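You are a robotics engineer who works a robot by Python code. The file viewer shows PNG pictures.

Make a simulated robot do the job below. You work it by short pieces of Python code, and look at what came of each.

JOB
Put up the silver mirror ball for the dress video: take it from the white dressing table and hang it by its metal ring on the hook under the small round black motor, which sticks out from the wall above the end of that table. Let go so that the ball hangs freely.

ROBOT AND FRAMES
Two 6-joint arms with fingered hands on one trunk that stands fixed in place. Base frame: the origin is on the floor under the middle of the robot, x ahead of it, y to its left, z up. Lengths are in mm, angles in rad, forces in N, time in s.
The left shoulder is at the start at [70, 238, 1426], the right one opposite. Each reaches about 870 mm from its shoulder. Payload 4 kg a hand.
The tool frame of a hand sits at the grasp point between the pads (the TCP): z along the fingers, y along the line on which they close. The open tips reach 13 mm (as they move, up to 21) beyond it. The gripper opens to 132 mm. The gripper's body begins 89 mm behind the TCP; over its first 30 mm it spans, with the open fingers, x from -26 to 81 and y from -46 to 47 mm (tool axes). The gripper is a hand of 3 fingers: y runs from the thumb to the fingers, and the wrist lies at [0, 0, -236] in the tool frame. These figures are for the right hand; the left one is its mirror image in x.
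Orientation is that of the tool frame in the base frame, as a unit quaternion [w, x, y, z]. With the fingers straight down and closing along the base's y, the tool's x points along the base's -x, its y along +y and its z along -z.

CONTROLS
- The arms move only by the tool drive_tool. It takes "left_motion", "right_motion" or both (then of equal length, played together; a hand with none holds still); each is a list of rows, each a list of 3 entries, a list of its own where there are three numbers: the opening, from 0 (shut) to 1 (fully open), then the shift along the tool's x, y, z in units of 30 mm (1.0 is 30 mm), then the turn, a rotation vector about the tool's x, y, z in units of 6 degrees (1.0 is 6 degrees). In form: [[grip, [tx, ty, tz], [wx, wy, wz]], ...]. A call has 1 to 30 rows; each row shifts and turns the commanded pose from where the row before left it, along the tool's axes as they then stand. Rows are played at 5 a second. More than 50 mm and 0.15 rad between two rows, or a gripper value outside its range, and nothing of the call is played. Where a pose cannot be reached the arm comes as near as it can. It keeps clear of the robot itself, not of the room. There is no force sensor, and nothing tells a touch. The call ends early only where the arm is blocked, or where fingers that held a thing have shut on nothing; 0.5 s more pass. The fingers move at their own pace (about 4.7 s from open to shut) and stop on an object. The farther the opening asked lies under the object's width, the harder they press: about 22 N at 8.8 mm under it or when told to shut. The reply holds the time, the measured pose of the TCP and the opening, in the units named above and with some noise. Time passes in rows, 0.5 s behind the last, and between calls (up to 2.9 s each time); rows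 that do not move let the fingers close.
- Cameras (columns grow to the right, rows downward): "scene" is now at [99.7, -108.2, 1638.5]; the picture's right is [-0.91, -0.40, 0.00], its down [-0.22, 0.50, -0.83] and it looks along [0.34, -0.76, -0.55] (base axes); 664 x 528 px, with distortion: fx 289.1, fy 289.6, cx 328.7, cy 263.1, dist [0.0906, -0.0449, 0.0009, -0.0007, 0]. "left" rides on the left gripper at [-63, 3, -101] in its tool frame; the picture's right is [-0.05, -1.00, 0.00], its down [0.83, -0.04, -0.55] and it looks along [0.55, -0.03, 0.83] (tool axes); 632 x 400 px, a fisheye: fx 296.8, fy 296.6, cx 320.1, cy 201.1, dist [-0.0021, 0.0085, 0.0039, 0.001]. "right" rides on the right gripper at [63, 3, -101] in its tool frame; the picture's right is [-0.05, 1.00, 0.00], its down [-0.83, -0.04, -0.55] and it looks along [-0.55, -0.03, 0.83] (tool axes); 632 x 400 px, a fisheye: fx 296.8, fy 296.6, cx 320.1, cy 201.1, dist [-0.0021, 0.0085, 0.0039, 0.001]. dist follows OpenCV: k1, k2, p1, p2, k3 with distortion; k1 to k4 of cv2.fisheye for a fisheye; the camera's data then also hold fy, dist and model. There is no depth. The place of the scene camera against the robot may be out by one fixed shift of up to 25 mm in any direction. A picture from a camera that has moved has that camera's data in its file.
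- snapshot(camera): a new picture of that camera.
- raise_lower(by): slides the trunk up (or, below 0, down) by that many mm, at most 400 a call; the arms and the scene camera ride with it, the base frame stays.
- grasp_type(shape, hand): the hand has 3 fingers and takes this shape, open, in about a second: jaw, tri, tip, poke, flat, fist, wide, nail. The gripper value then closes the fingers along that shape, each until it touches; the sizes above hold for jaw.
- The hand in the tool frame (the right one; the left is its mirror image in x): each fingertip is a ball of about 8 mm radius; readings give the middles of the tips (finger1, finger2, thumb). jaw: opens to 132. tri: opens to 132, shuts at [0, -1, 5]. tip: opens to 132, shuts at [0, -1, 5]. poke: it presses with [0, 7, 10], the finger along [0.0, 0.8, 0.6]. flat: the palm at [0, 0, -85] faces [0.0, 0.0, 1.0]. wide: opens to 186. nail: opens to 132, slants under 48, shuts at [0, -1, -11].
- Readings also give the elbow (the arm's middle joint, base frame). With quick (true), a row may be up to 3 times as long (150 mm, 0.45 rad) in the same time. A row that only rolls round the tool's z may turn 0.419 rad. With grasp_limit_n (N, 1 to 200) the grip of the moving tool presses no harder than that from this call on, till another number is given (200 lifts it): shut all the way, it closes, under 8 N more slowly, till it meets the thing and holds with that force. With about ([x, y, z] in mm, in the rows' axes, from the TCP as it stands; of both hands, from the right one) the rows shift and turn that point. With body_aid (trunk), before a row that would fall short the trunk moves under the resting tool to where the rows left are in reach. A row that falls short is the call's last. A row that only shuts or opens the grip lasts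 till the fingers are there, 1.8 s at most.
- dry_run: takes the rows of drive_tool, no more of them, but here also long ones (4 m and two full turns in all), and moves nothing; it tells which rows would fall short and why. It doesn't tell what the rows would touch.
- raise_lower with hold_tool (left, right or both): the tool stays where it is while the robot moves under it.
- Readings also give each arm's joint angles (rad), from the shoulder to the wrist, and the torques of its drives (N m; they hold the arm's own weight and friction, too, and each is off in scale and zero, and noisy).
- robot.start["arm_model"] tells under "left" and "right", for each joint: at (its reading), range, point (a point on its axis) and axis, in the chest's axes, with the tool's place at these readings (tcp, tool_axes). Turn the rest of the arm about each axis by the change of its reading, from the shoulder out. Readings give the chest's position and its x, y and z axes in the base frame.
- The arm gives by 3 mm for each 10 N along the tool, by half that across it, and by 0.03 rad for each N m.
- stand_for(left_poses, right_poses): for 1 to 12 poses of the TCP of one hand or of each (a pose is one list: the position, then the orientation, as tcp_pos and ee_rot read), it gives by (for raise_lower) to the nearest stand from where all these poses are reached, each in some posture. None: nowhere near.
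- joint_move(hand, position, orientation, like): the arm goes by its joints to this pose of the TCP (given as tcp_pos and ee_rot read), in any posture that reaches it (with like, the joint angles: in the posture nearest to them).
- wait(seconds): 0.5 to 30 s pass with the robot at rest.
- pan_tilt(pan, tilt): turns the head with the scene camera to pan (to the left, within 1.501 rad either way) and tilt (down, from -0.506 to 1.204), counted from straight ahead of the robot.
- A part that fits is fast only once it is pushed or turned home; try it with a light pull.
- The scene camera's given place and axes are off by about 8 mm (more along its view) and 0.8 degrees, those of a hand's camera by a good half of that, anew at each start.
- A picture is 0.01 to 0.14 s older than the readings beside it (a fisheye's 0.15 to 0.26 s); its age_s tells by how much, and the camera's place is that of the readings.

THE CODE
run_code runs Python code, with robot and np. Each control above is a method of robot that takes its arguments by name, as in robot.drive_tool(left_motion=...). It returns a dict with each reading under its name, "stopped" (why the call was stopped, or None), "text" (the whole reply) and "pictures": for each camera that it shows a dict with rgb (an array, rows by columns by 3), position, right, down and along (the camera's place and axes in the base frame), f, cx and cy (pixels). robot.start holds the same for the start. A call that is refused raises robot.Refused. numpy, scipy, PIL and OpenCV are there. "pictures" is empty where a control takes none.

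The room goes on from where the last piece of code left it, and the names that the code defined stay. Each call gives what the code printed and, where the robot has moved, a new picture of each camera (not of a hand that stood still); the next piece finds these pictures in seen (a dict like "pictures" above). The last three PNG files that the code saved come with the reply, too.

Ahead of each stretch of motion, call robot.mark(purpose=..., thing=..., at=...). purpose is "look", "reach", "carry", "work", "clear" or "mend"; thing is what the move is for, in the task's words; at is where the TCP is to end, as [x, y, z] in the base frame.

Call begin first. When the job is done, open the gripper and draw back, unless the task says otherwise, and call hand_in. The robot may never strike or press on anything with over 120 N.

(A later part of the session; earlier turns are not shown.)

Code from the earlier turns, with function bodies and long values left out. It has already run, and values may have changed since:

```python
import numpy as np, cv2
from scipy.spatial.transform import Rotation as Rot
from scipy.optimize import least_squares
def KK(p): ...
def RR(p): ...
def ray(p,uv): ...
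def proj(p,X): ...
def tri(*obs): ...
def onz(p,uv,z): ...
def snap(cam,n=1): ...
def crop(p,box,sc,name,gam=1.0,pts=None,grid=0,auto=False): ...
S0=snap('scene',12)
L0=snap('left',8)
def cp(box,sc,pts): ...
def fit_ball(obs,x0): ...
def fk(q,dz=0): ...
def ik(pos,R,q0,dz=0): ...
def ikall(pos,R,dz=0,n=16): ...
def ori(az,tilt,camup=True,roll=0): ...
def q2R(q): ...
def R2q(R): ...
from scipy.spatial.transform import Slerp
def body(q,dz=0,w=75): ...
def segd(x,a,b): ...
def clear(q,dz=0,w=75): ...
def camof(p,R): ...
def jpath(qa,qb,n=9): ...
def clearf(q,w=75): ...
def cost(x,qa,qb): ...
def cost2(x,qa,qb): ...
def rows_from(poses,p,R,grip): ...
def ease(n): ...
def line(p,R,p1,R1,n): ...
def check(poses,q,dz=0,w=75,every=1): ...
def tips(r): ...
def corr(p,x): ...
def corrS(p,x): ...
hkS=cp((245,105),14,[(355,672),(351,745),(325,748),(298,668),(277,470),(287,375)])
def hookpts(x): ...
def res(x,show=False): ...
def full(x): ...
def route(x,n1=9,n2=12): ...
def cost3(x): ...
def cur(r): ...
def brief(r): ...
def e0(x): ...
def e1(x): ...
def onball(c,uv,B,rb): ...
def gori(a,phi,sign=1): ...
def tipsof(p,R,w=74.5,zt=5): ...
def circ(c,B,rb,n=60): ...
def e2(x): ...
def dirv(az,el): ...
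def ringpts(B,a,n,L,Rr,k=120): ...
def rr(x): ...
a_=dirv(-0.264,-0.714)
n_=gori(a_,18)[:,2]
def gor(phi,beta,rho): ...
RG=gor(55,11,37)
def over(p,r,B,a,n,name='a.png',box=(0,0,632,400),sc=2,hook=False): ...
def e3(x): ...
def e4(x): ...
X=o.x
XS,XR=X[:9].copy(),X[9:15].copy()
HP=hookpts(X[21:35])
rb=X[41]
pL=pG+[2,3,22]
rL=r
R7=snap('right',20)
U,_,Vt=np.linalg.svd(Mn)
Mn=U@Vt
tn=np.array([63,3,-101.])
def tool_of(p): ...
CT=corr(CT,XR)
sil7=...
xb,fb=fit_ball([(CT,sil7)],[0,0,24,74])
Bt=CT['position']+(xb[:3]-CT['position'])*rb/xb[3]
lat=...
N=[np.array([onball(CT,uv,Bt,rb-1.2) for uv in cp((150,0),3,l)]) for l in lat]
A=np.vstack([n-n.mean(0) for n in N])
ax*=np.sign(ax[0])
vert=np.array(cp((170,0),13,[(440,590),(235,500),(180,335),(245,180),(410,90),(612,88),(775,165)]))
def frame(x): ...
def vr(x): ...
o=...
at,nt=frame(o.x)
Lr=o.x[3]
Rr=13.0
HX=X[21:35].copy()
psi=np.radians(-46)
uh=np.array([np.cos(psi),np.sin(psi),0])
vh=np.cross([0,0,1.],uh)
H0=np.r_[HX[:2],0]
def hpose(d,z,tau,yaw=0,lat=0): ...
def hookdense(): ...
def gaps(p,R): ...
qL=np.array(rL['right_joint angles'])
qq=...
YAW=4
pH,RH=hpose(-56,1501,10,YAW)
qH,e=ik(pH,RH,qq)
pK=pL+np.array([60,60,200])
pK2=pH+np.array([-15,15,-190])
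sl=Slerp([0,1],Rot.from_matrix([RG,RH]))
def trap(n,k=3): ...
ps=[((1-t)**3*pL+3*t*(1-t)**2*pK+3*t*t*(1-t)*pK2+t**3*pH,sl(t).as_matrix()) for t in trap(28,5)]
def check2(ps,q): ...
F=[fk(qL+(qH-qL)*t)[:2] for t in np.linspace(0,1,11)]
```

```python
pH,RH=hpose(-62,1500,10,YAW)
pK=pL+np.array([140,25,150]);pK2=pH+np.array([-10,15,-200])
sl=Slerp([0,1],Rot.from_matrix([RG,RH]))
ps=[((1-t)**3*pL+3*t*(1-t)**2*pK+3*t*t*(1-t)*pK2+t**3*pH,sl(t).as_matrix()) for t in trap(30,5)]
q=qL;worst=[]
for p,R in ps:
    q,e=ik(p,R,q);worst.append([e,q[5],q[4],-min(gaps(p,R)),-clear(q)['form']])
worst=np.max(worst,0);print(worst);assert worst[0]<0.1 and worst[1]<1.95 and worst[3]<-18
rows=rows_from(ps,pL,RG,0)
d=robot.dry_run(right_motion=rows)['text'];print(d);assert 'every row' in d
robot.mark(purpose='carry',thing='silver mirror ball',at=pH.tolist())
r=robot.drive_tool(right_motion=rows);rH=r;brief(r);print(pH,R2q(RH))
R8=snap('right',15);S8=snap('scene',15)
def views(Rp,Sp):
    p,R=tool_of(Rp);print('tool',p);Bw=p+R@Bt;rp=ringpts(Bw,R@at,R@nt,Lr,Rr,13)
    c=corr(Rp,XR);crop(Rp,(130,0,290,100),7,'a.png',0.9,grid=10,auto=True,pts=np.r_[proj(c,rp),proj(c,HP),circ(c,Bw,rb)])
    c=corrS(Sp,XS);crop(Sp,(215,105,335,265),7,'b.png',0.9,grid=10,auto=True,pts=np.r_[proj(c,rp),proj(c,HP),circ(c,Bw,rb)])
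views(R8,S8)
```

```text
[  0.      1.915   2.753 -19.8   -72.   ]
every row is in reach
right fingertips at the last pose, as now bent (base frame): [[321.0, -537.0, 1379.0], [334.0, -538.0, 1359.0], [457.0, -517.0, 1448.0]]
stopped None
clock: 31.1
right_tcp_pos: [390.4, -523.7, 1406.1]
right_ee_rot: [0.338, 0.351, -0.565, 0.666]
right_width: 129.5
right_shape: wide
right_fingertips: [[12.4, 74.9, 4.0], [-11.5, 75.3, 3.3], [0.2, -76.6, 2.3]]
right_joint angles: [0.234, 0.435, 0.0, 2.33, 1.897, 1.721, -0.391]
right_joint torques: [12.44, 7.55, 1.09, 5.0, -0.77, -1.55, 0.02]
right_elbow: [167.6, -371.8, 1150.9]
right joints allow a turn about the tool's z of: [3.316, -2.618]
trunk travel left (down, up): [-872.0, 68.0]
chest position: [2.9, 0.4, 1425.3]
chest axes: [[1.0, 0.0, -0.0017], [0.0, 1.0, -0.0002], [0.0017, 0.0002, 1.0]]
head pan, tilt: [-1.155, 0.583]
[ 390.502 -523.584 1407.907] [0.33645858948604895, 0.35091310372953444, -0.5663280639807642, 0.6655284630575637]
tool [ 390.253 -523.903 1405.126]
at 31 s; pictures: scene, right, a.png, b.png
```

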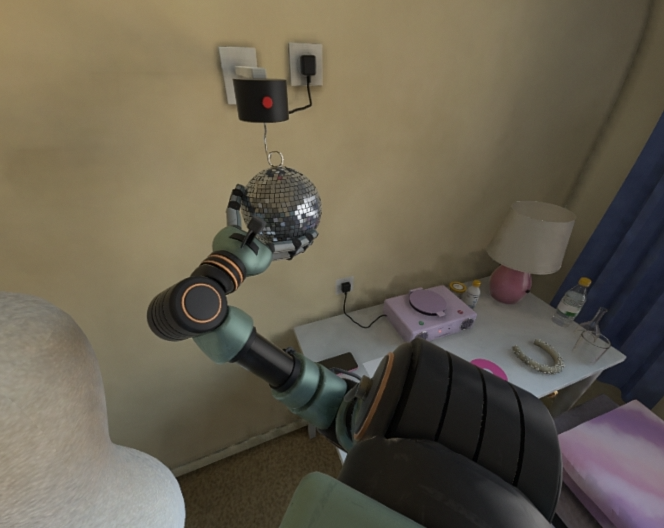

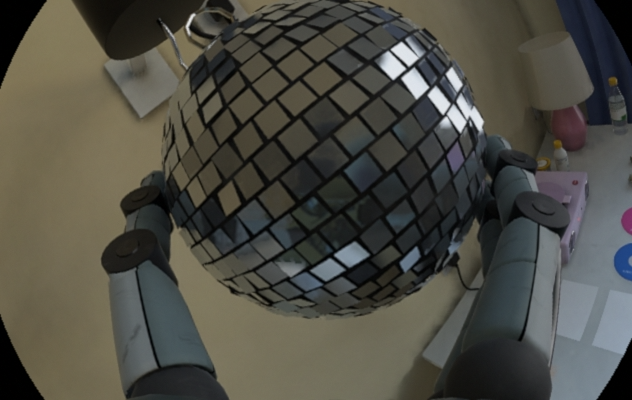

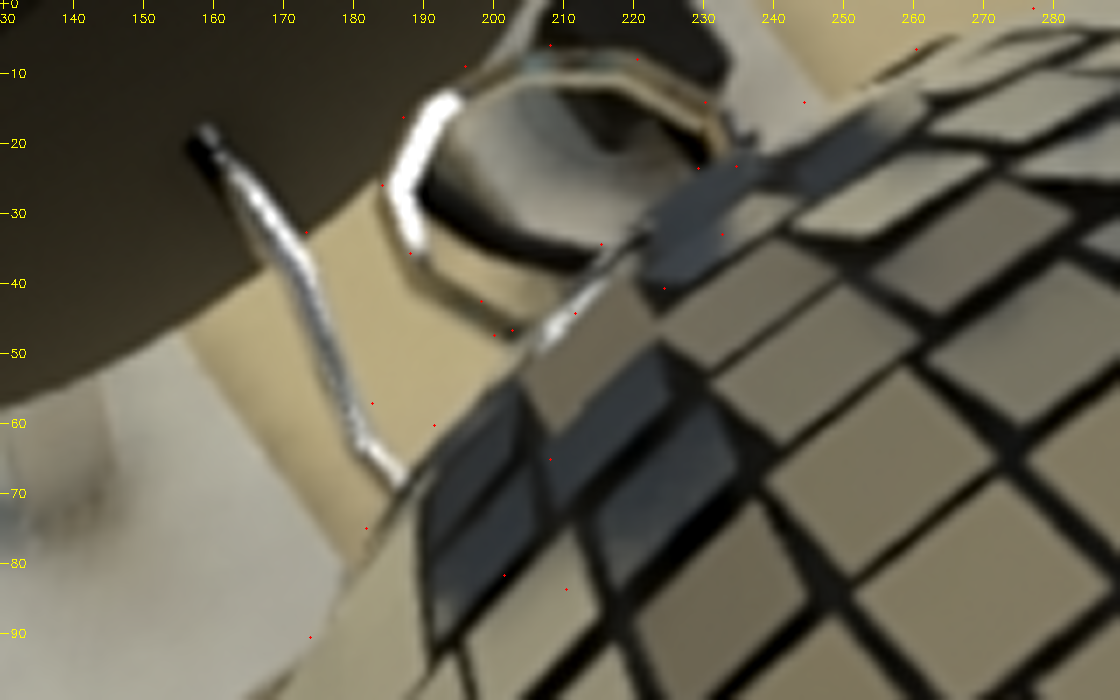

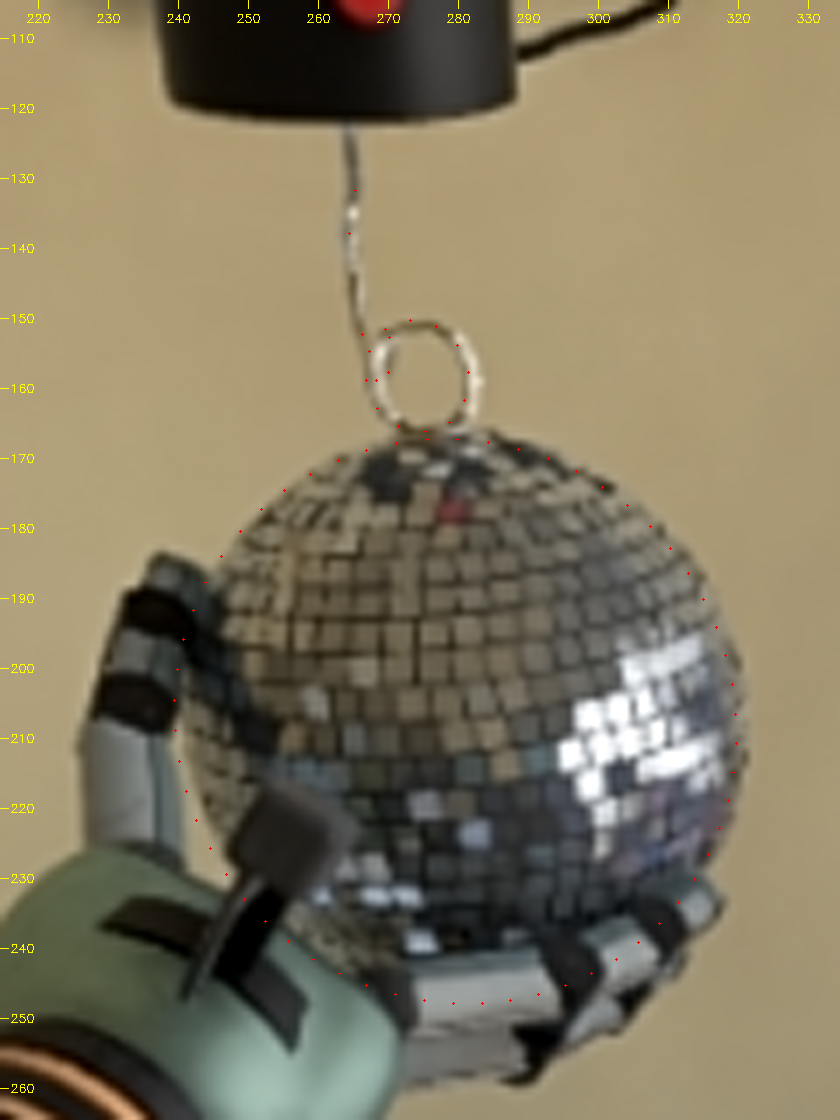

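```python
cR,cS=corr(R8,XR),corrS(S8,XS);p8,Q8=tool_of(R8)
hR=np.array(cp((130,0),7,[(201,143),(300,262),(361,441)]));h3=np.array([[HP[5,0],HP[5,1],X[36]],HP[5],HP[4]])
def fh(x): return np.r_[(proj(cR,h3+x)-hR).ravel()/1.0,(proj(corrS(S0,XS),HP+x)-hkS).ravel()/0.7]
oh=least_squares(fh,[0,0,0]);dh=oh.x;print('hook shift d,lat,z',dh@uh,dh@vh,dh[2],oh.fun.round(1))
v8=np.array(cp((130,0),7,[(520,338),(420,285),(397,190),(440,110),(525,72),(630,72),(715,122)]))
sring=np.array(cp((215,105),7,[(420,323),(455,337),(477,380),(465,422),(425,436),(388,414),(375,372),(386,338)]))
def curve_d(uv,pts):
    out=[]
    for p in pts:
        i=np.linalg.norm(uv-p,axis=1)[:-1].argmin();tg=uv[i+1]-uv[i];tg/=np.linalg.norm(tg);w=p-uv[i];out.append(tg[0]*w[1]-tg[1]*w[0])
    return np.array(out)
xring=o.x.copy()
def fr(x):
    t=(np.arange(-3,4)*np.radians(36)+xring[5])[:,None]
    V=Bt+xring[3]*at+xring[4]*(np.cos(t)*at+np.sin(t)*np.cross(nt,at))
    return np.r_[(proj(cR,p8+V@Q8.T+x)-v8).ravel()/1.0,curve_d(proj(cS,ringpts(p8+Q8@Bt+x,Q8@at,Q8@nt,Lr,Rr,300)),sring)/0.4]
orr=least_squares(fr,[0.1,0.1,0.1],diff_step=1e-3);dr=orr.x;print('ring shift d,lat,z',dr@uh,dr@vh,dr[2],orr.fun.round(1))
rc=p8+Q8@(Bt+Lr*at)+dr;e=rc-(HP[0]+dh);print('ring-tip',e@uh,e@vh,e[2])
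```

```text
hook shift d,lat,z 7.858760437968939 0.14599456429174323 -1.099258993714876 [ 0.1 -2.3  1.2  1.7  1.7 -0.6 -1.2 -0.2 -1.  -0.7 -0.6  0.6 -0.7 -0.4 -1.1 -0.5 -1.   0.4]
ring shift d,lat,z 2.335814799119019 -1.4958484223643649 -1.3847403180390723 [ 2.3 -0.8  2.7 -0.2  0.5  1.5 -0.9  1.2 -0.5 -0.7 -0.  -1.1  0.8 -1.7 -0.1 -0.7 -1.7 -2.4 -0.7  0.9  1.6  0.5]
ring-tip -38.43218918557347 -2.1041752060624606 -2.1891940331327078
at 31 s; pictures: none, as the robot has not moved
```

```python
p1,Q1=hpose(-28,1501,10,YAW,lat=2.2)
ps=line(pH,RH,p1,Q1,6);rows=rows_from(ps,pH,RH,0)
robot.mark(purpose='carry',thing='silver mirror ball',at=p1.tolist())
r=robot.drive_tool(right_motion=rows);r1=r;brief(r)
R9=snap('right',15);S9=snap('scene',15)
crop(R9,(150,0,270,80),9,'a.png',0.9,grid=10,auto=True)
crop(S9,(245,115,300,180),15,'b.png',0.9,grid=10,auto=True)
```

```text
stopped None
clock: 32.7
right_tcp_pos: [416.4, -547.1, 1407.8]
right_ee_rot: [0.338, 0.351, -0.565, 0.665]
right_width: 129.5
right_shape: wide
right_fingertips: [[12.4, 74.9, 4.0], [-11.5, 75.3, 3.3], [0.2, -76.6, 2.3]]
right_joint angles: [0.283, 0.517, 0.0, 2.224, 1.986, 1.733, -0.318]
right_joint torques: [13.82, 9.31, 1.09, 5.33, -0.78, -1.36, 0.04]
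right_elbow: [175.6, -395.3, 1164.8]
right joints allow a turn about the tool's z of: [3.316, -2.618]
trunk travel left (down, up): [-872.0, 68.0]
chest position: [3.2, 0.3, 1425.3]
chest axes: [[1.0, 0.0, -0.0019], [0.0, 1.0, -0.0001], [0.0019, 0.0001, 1.0]]
head pan, tilt: [-1.155, 0.583]
at 33 s; pictures: scene, right, a.png, b.png
```

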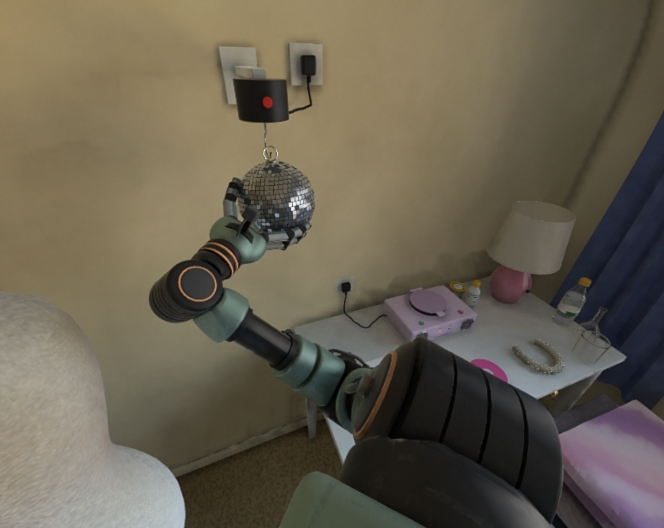

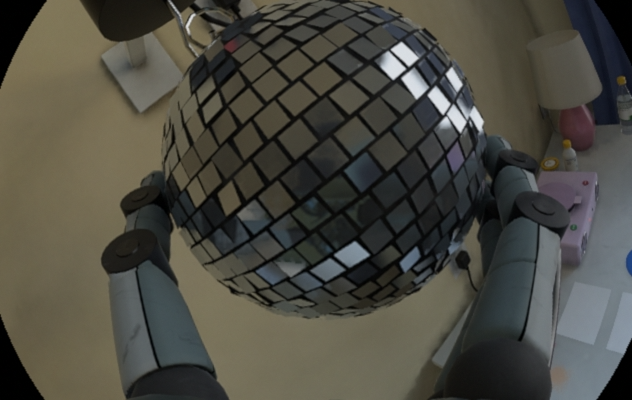

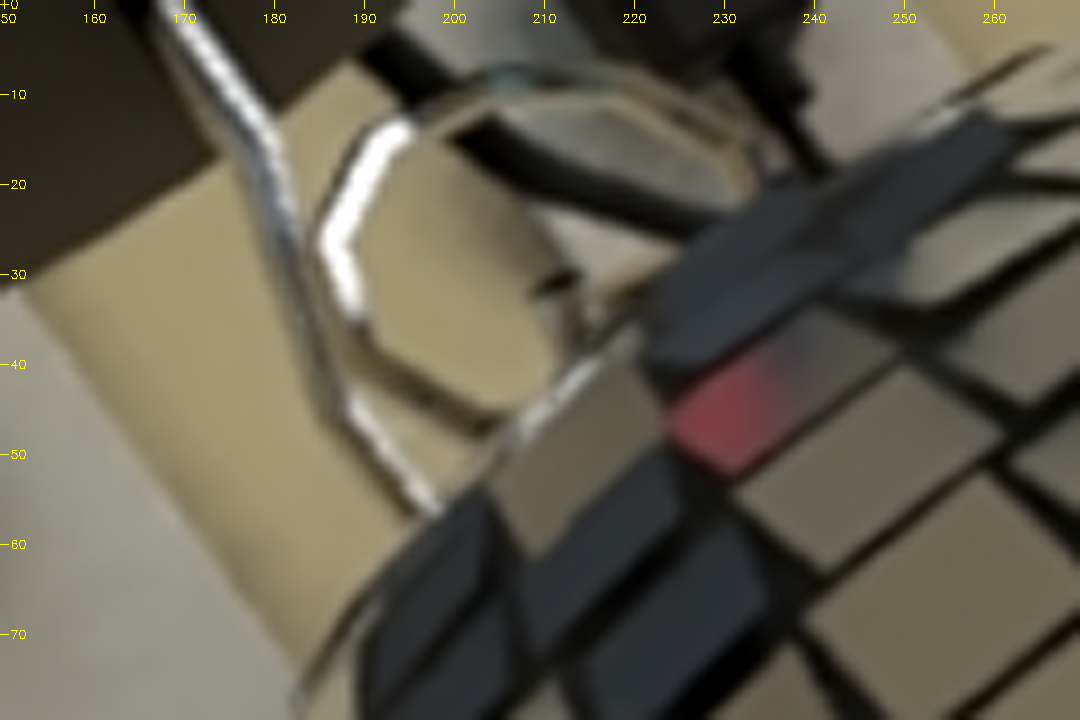

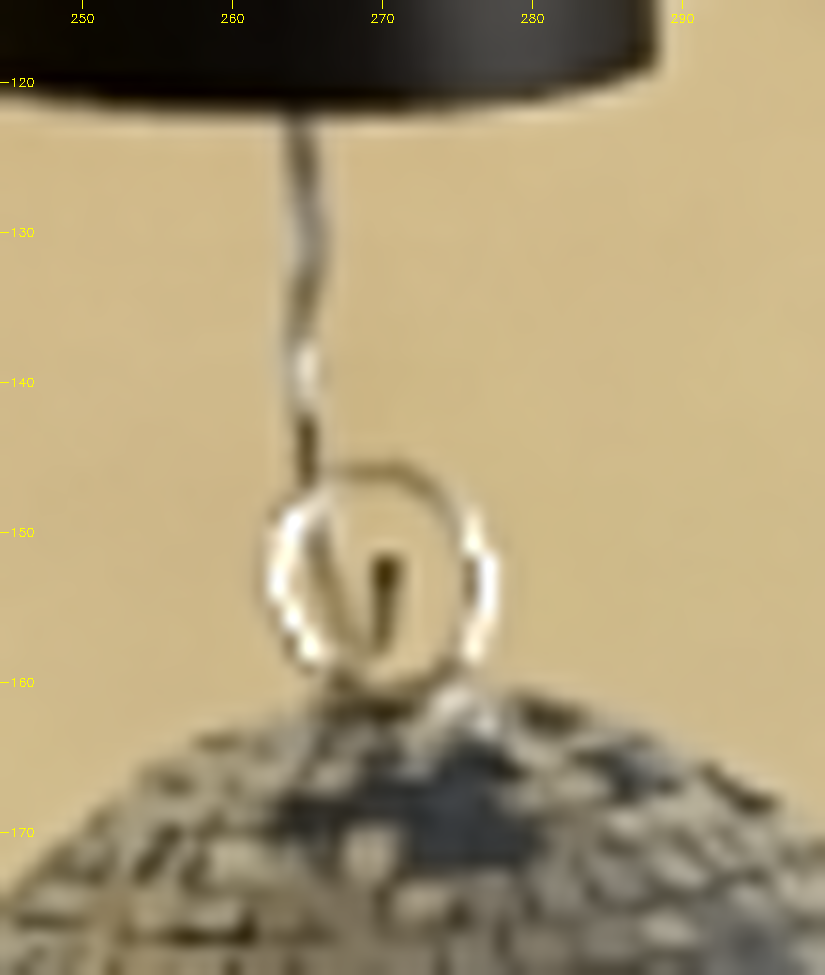

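```python
wp=np.array([(-33,1498.5,10),(-28,1497.5,10),(-21.5,1491,8.5),(-12,1485,5),(-2,1479,1),(0.5,1475.5,-0.5),(0.9,1472,-1)])
sl_=np.r_[0,np.cumsum(np.linalg.norm(np.diff(wp[:,:2],axis=0),axis=1))]
ps=[]
for t in trap(14,3):
    d,z,tau=[np.interp(t*sl_[-1],sl_,wp[:,i]) for i in range(3)];ps.append(hpose(d+5,z+2.5,tau,YAW,lat=2.0))
rows=rows_from(ps,p1,Q1,0);p2,Q2=ps[-1]
d=robot.dry_run(right_motion=rows)['text'];assert 'every row' in d
robot.mark(purpose='carry',thing='silver mirror ball',at=p2.tolist())
r=robot.drive_tool(right_motion=rows);r2=r;brief(r)
R10=snap('right',15);S10=snap('scene',15)
crop(R10,(150,0,270,80),9,'a.png',0.9,grid=10,auto=True)
crop(S10,(245,120,300,185),15,'b.png',0.9,grid=10,auto=True)
```

```text
stopped None
clock: 35.8
right_tcp_pos: [453.0, -584.4, 1377.2]
right_ee_rot: [0.322, 0.282, -0.539, 0.726]
right_width: 132.6
right_shape: wide
right_fingertips: [[12.4, 74.9, 4.0], [-11.6, 76.0, 3.5], [0.2, -76.6, 2.3]]
right_joint angles: [0.225, 0.565, 0.0, 1.979, 1.913, 1.587, 0.084]
right_joint torques: [13.02, 9.11, 1.1, 5.47, -0.73, -0.67, 0.07]
right_elbow: [160.4, -411.1, 1167.0]
right joints allow a turn about the tool's z of: [2.793, -2.967]
trunk travel left (down, up): [-872.0, 68.0]
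chest position: [2.9, 0.3, 1425.4]
chest axes: [[1.0, 0.0, -0.0016], [0.0, 1.0, -0.0002], [0.0016, 0.0002, 1.0]]
head pan, tilt: [-1.155, 0.583]
at 36 s; pictures: scene, right, a.png, b.png
```

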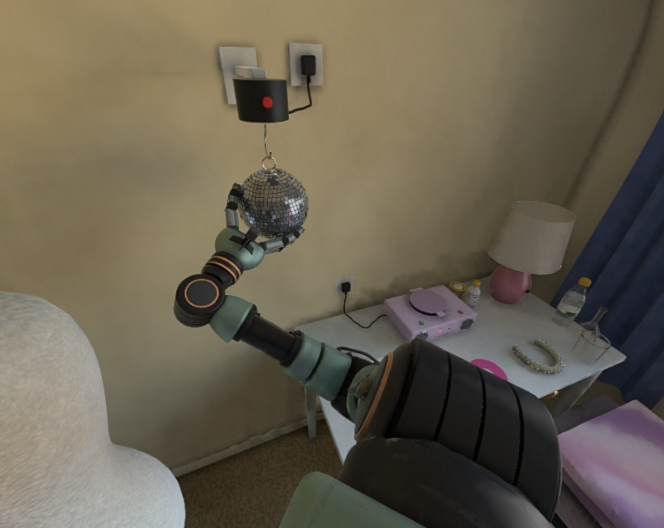

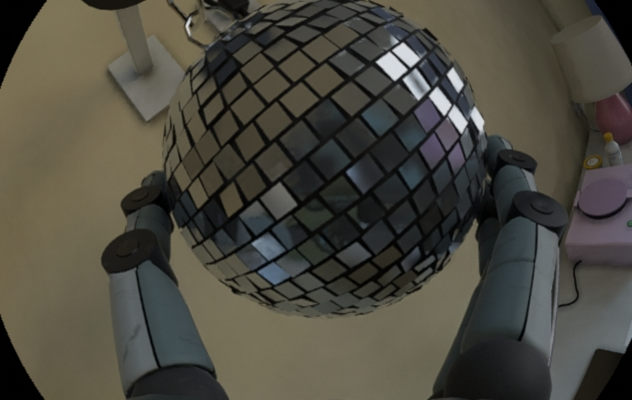

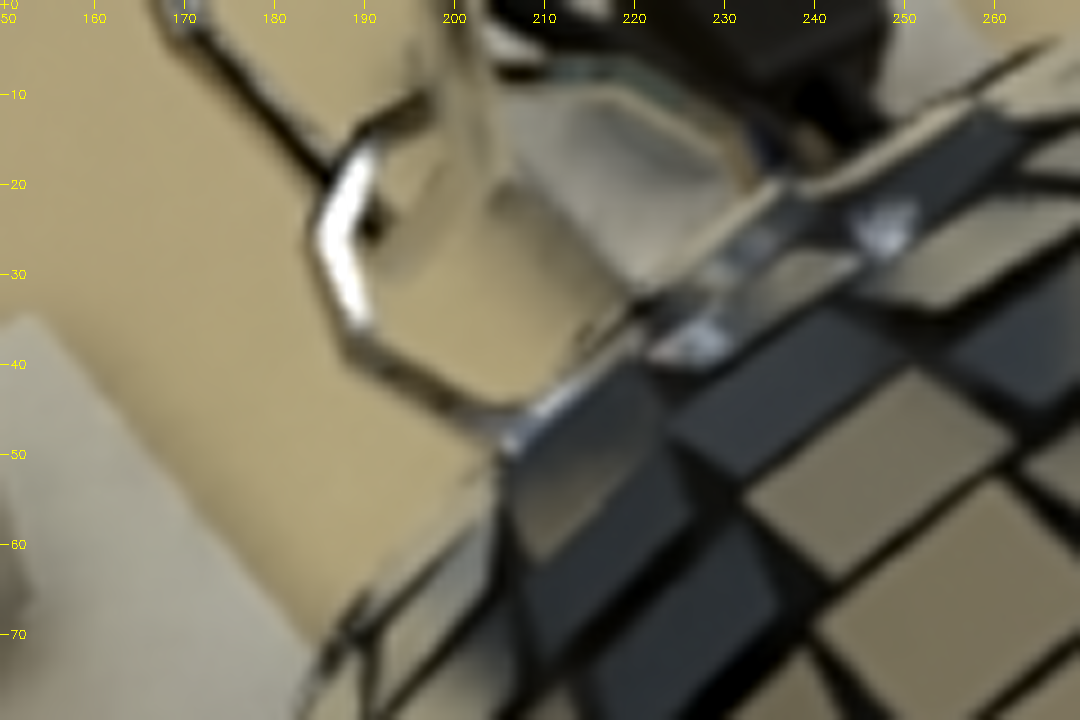

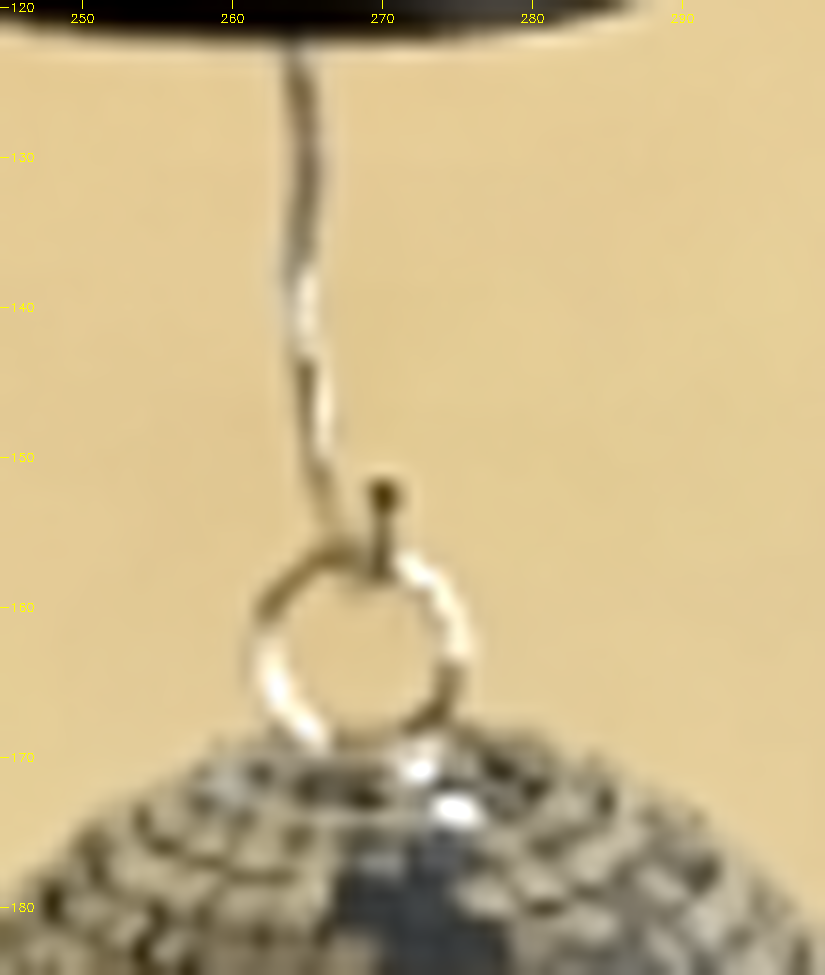

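```python
Bh=p2+Q2@Bt;print(Bh)
p3=np.array([375,-500,1205.]);Q3=Rot.from_euler('z',6,degrees=True).as_matrix()@Q2
k1=p2-75*Q2[:,2]+[-15,0,0];k2=p3+[20,5,80]
sl=Slerp([0,1],Rot.from_matrix([Q2,Q3]))
ps=[((1-t)**3*p2+3*t*(1-t)**2*k1+3*t*t*(1-t)*k2+t**3*p3,sl(t).as_matrix()) for t in trap(13,3)]
q=np.array(r2['right_joint angles'])
for p,R in ps:
    q,e=ik(p,R,q);print(p.round(),q.round(2),round(e,1),(np.linalg.norm(tipsof(p,R,101,-13)-Bh,axis=1)-82).round(),clear(q,w=101)['form'],fk(q)[2][5].round())
rows=rows_from(ps,p2,Q2,1)
print(robot.dry_run(right_motion=rows)['text'])
```

```text
[ 453.585 -607.005 1385.131]
[ 450. -578. 1376.] [0.22 0.54 0.   1.99 1.89 1.58 0.08] 0.0 [31. 31. 26.] 66 [ 435. -350. 1315.]
[ 446. -566. 1371.] [0.21 0.5  0.   2.01 1.85 1.57 0.06] 0.0 [39. 39. 29.] 59 [ 429. -338. 1310.]
[ 440. -550. 1362.] [0.17 0.44 0.   2.05 1.8  1.55 0.06] 0.0 [54. 54. 34.] 51 [ 421. -322. 1301.]
[ 433. -537. 1351.] [0.13 0.38 0.   2.08 1.75 1.53 0.07] 0.0 [70. 71. 40.] 47 [ 412. -309. 1290.]
[ 425. -526. 1337.] [0.09 0.33 0.   2.1  1.7  1.51 0.09] 0.0 [88. 89. 45.] 45 [ 402. -298. 1277.]
[ 417. -517. 1322.] [0.04 0.29 0.   2.11 1.66 1.49 0.13] 0.0 [105. 107.  52.] 46 [ 392. -290. 1261.]
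[ 410. -510. 1305.] [-0.02  0.26  0.    2.12  1.62  1.47  0.17] 0.0 [124. 126.  58.] 49 [ 382. -283. 1245.]
[ 402. -505. 1287.] [-0.07  0.23  0.    2.11  1.59  1.46  0.23] 0.0 [142. 145.  66.] 54 [ 372. -278. 1226.]
[ 394. -501. 1268.] [-0.12  0.21  0.    2.1   1.56  1.45  0.29] 0.0 [161. 165.  76.] 60 [ 363. -275. 1207.]
[ 387. -500. 1248.] [-0.17  0.19  0.    2.08  1.54  1.44  0.36] 0.0 [180. 185.  86.] 66 [ 353. -274. 1187.]
[ 381. -499. 1227.] [-0.21  0.18  0.    2.05  1.52  1.44  0.43] 0.0 [199. 205.  98.] 73 [ 345. -274. 1166.]
[ 377. -500. 1212.] [-0.24  0.18  0.    2.03  1.51  1.44  0.48] 0.0 [212. 218. 106.] 78 [ 339. -274. 1151.]
[ 375. -500. 1205.] [-0.25  0.18  0.    2.02  1.51  1.44  0.51] 0.0 [219. 225. 111.] 80 [ 337. -275. 1144.]
every row is in reach
right fingertips at the last pose, as now bent (base frame): [[312.0, -524.0, 1169.0], [327.0, -527.0, 1151.0], [433.0, -481.0, 1252.0]]
at 36 s; pictures: scene
```

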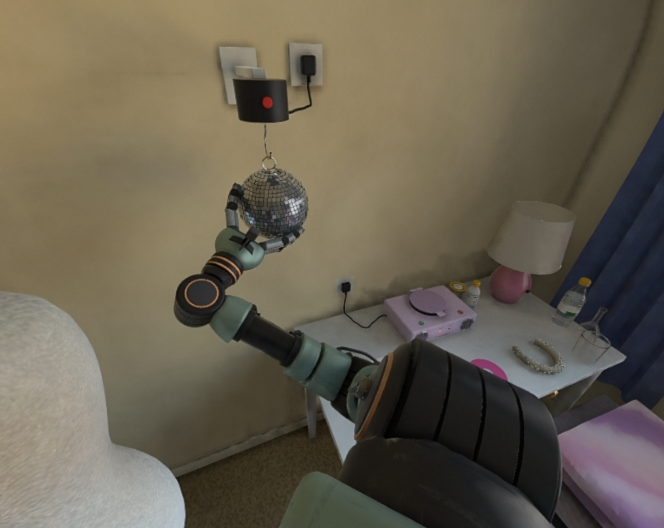

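```python
robot.mark(purpose='clear',thing='silver mirror ball',at=p3.tolist())
r=robot.drive_tool(right_motion=[[1,[0,0,0],[0,0,0]]]+rows);r3=r;brief(r)
S11=snap('scene',12)
crop(S11,(215,70,335,260),6,'a.png',0.9,grid=10,auto=True)
```

```text
stopped None
clock: 40.1
right_tcp_pos: [374.2, -499.7, 1204.4]
right_ee_rot: [0.286, 0.31, -0.523, 0.741]
right_width: 186.0
right_shape: wide
right_fingertips: [[12.1, 101.7, -13.2], [-11.7, 103.7, -13.4], [-0.4, -102.1, -16.1]]
right_joint angles: [-0.248, 0.18, 0.0, 2.018, 1.504, 1.44, 0.504]
right_joint torques: [6.23, 3.82, 1.2, 7.28, -0.64, -0.07, -0.04]
right_elbow: [20.4, -295.4, 1113.1]
right joints allow a turn about the tool's z of: [2.443, -3.491]
trunk travel left (down, up): [-872.0, 68.0]
chest position: [2.0, 1.8, 1425.1]
chest axes: [[1.0, 0.0, -0.0011], [0.0, 1.0, -0.0007], [0.0011, 0.0007, 1.0]]
head pan, tilt: [-1.155, 0.583]
at 40 s; pictures: scene, right, a.png
```

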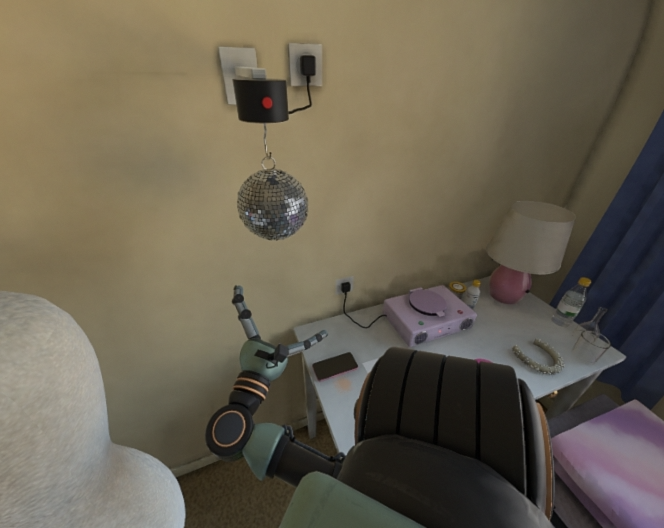

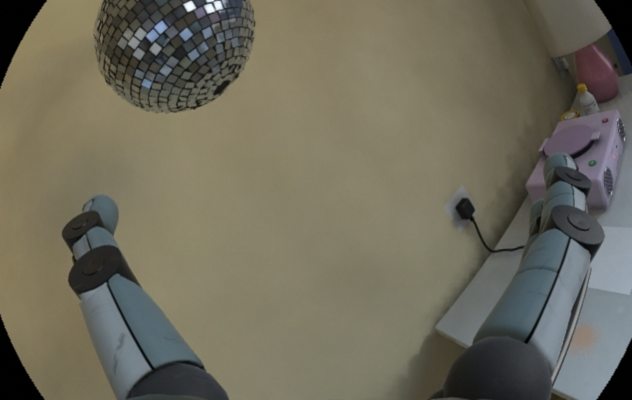

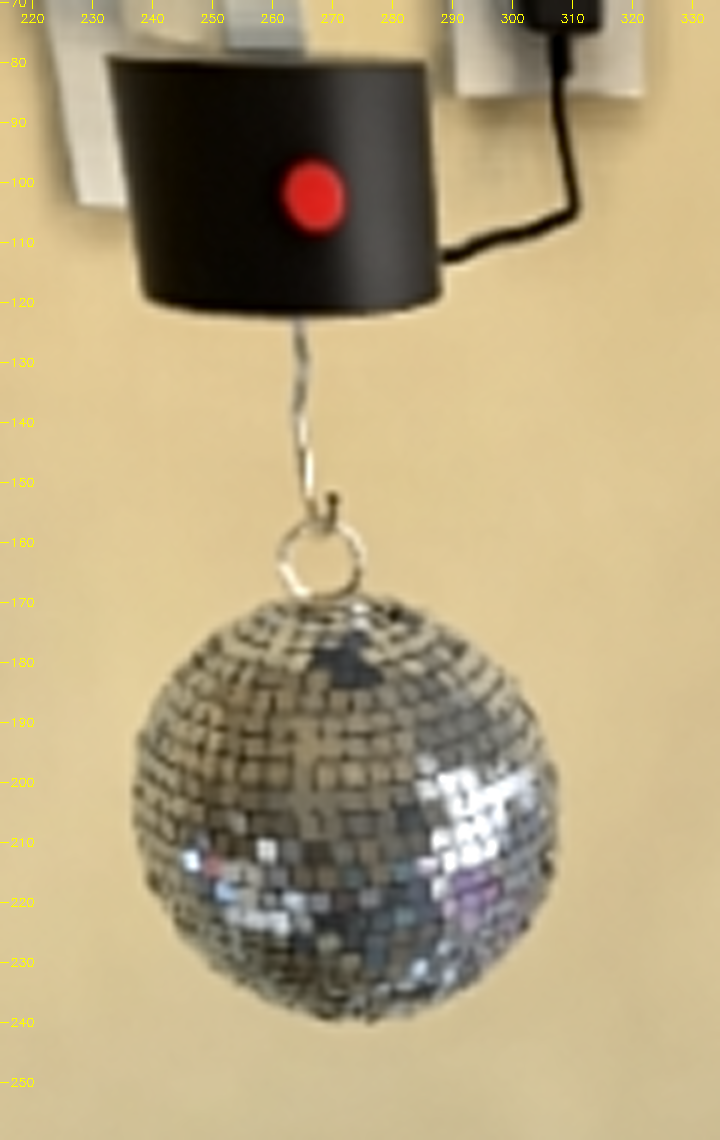

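```python
Ra=snap('right',6)
r=robot.wait(seconds=3)
Rb=snap('right',6);S12=snap('scene',8);L2=snap('left',8)
def ana(A,B_,name,sc=1.5):
    a,b=A['rgb'].mean(2),B_['rgb'].mean(2);b=b*np.median(a/(b+1e-3));h,w=a.shape
    crop(dict(rgb=np.dstack([a,b,b]).clip(0,255)),(0,0,w,h),sc,name,0.7)
ana(Ra,Rb,'a.png');ana(S0,S12,'b.png');ana(L0,L2,'c.png',2)
```

```text
at 43 s; pictures: scene, a.png, b.png, c.png
```

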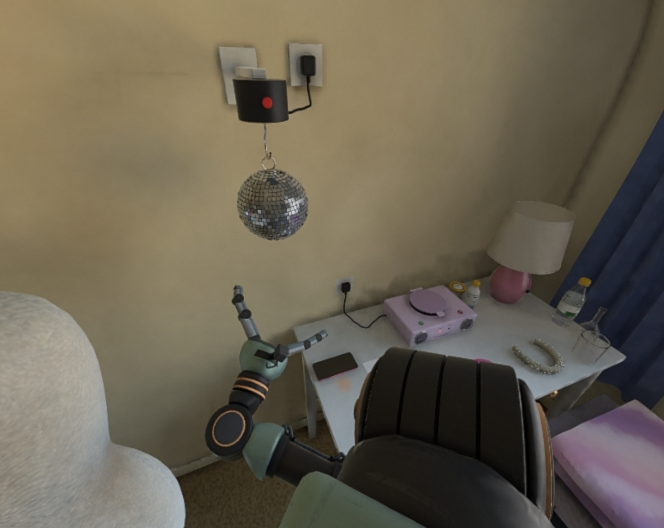

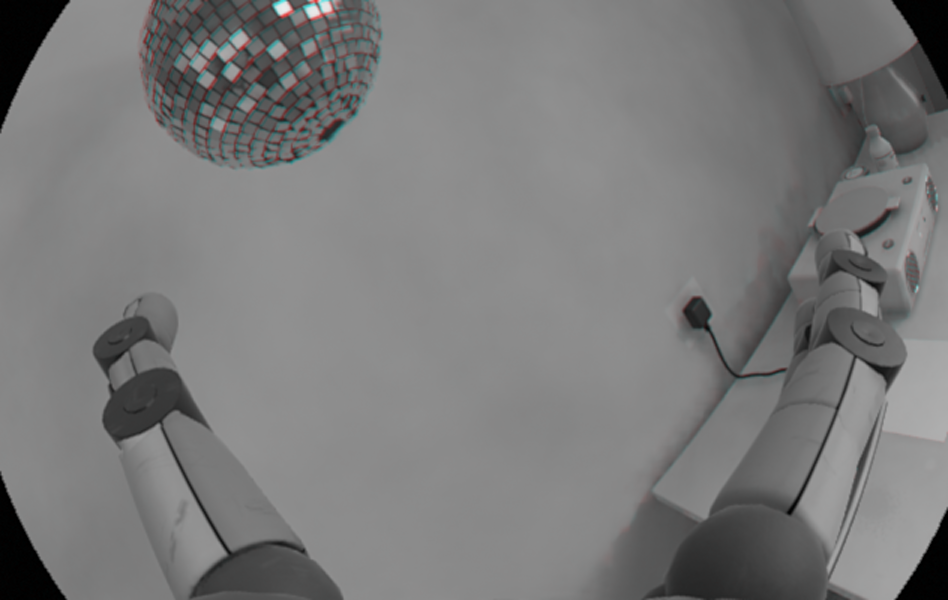

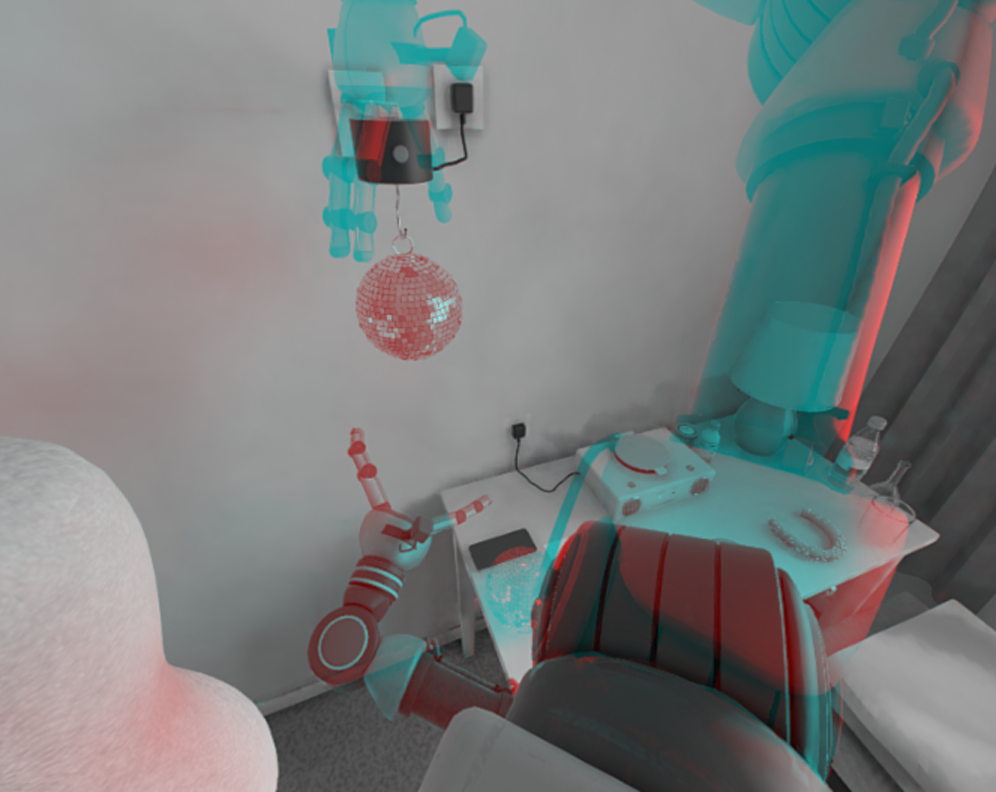

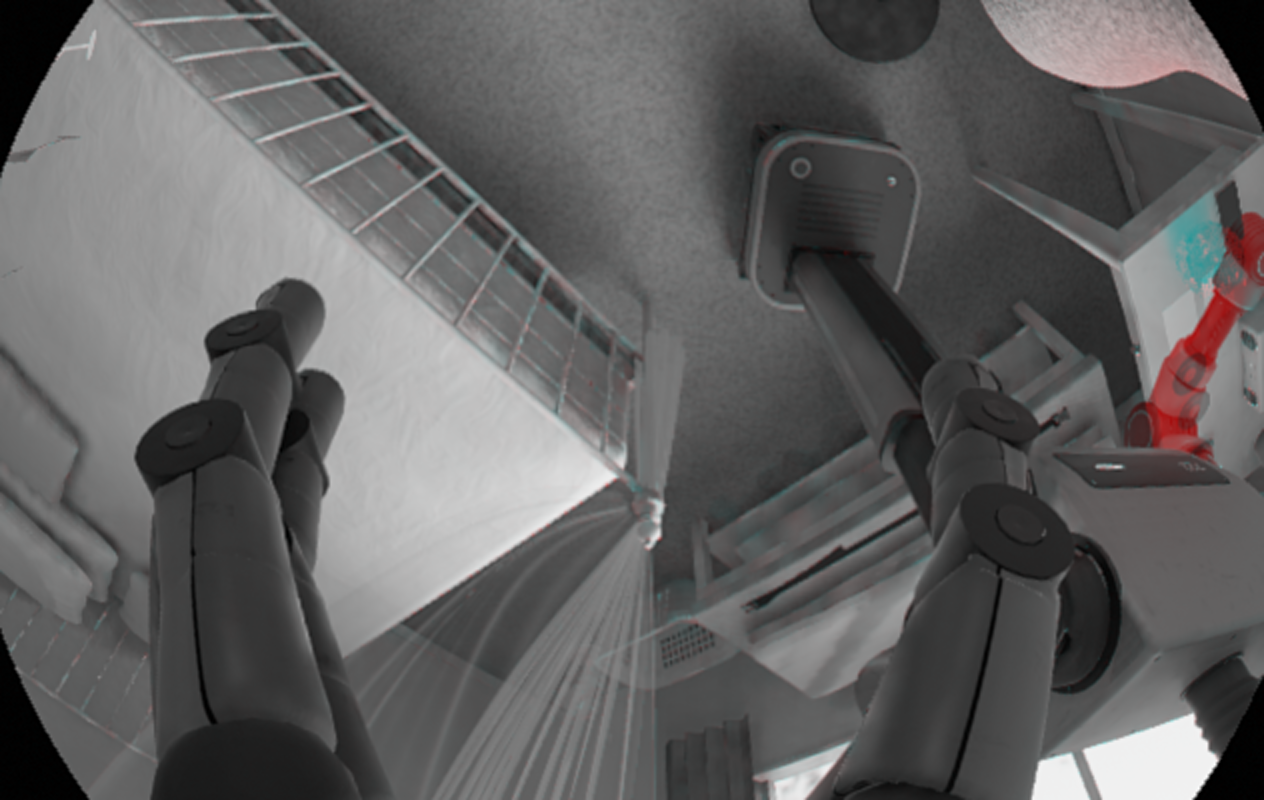

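Request:
hand_in()

```text
Handed in.
```

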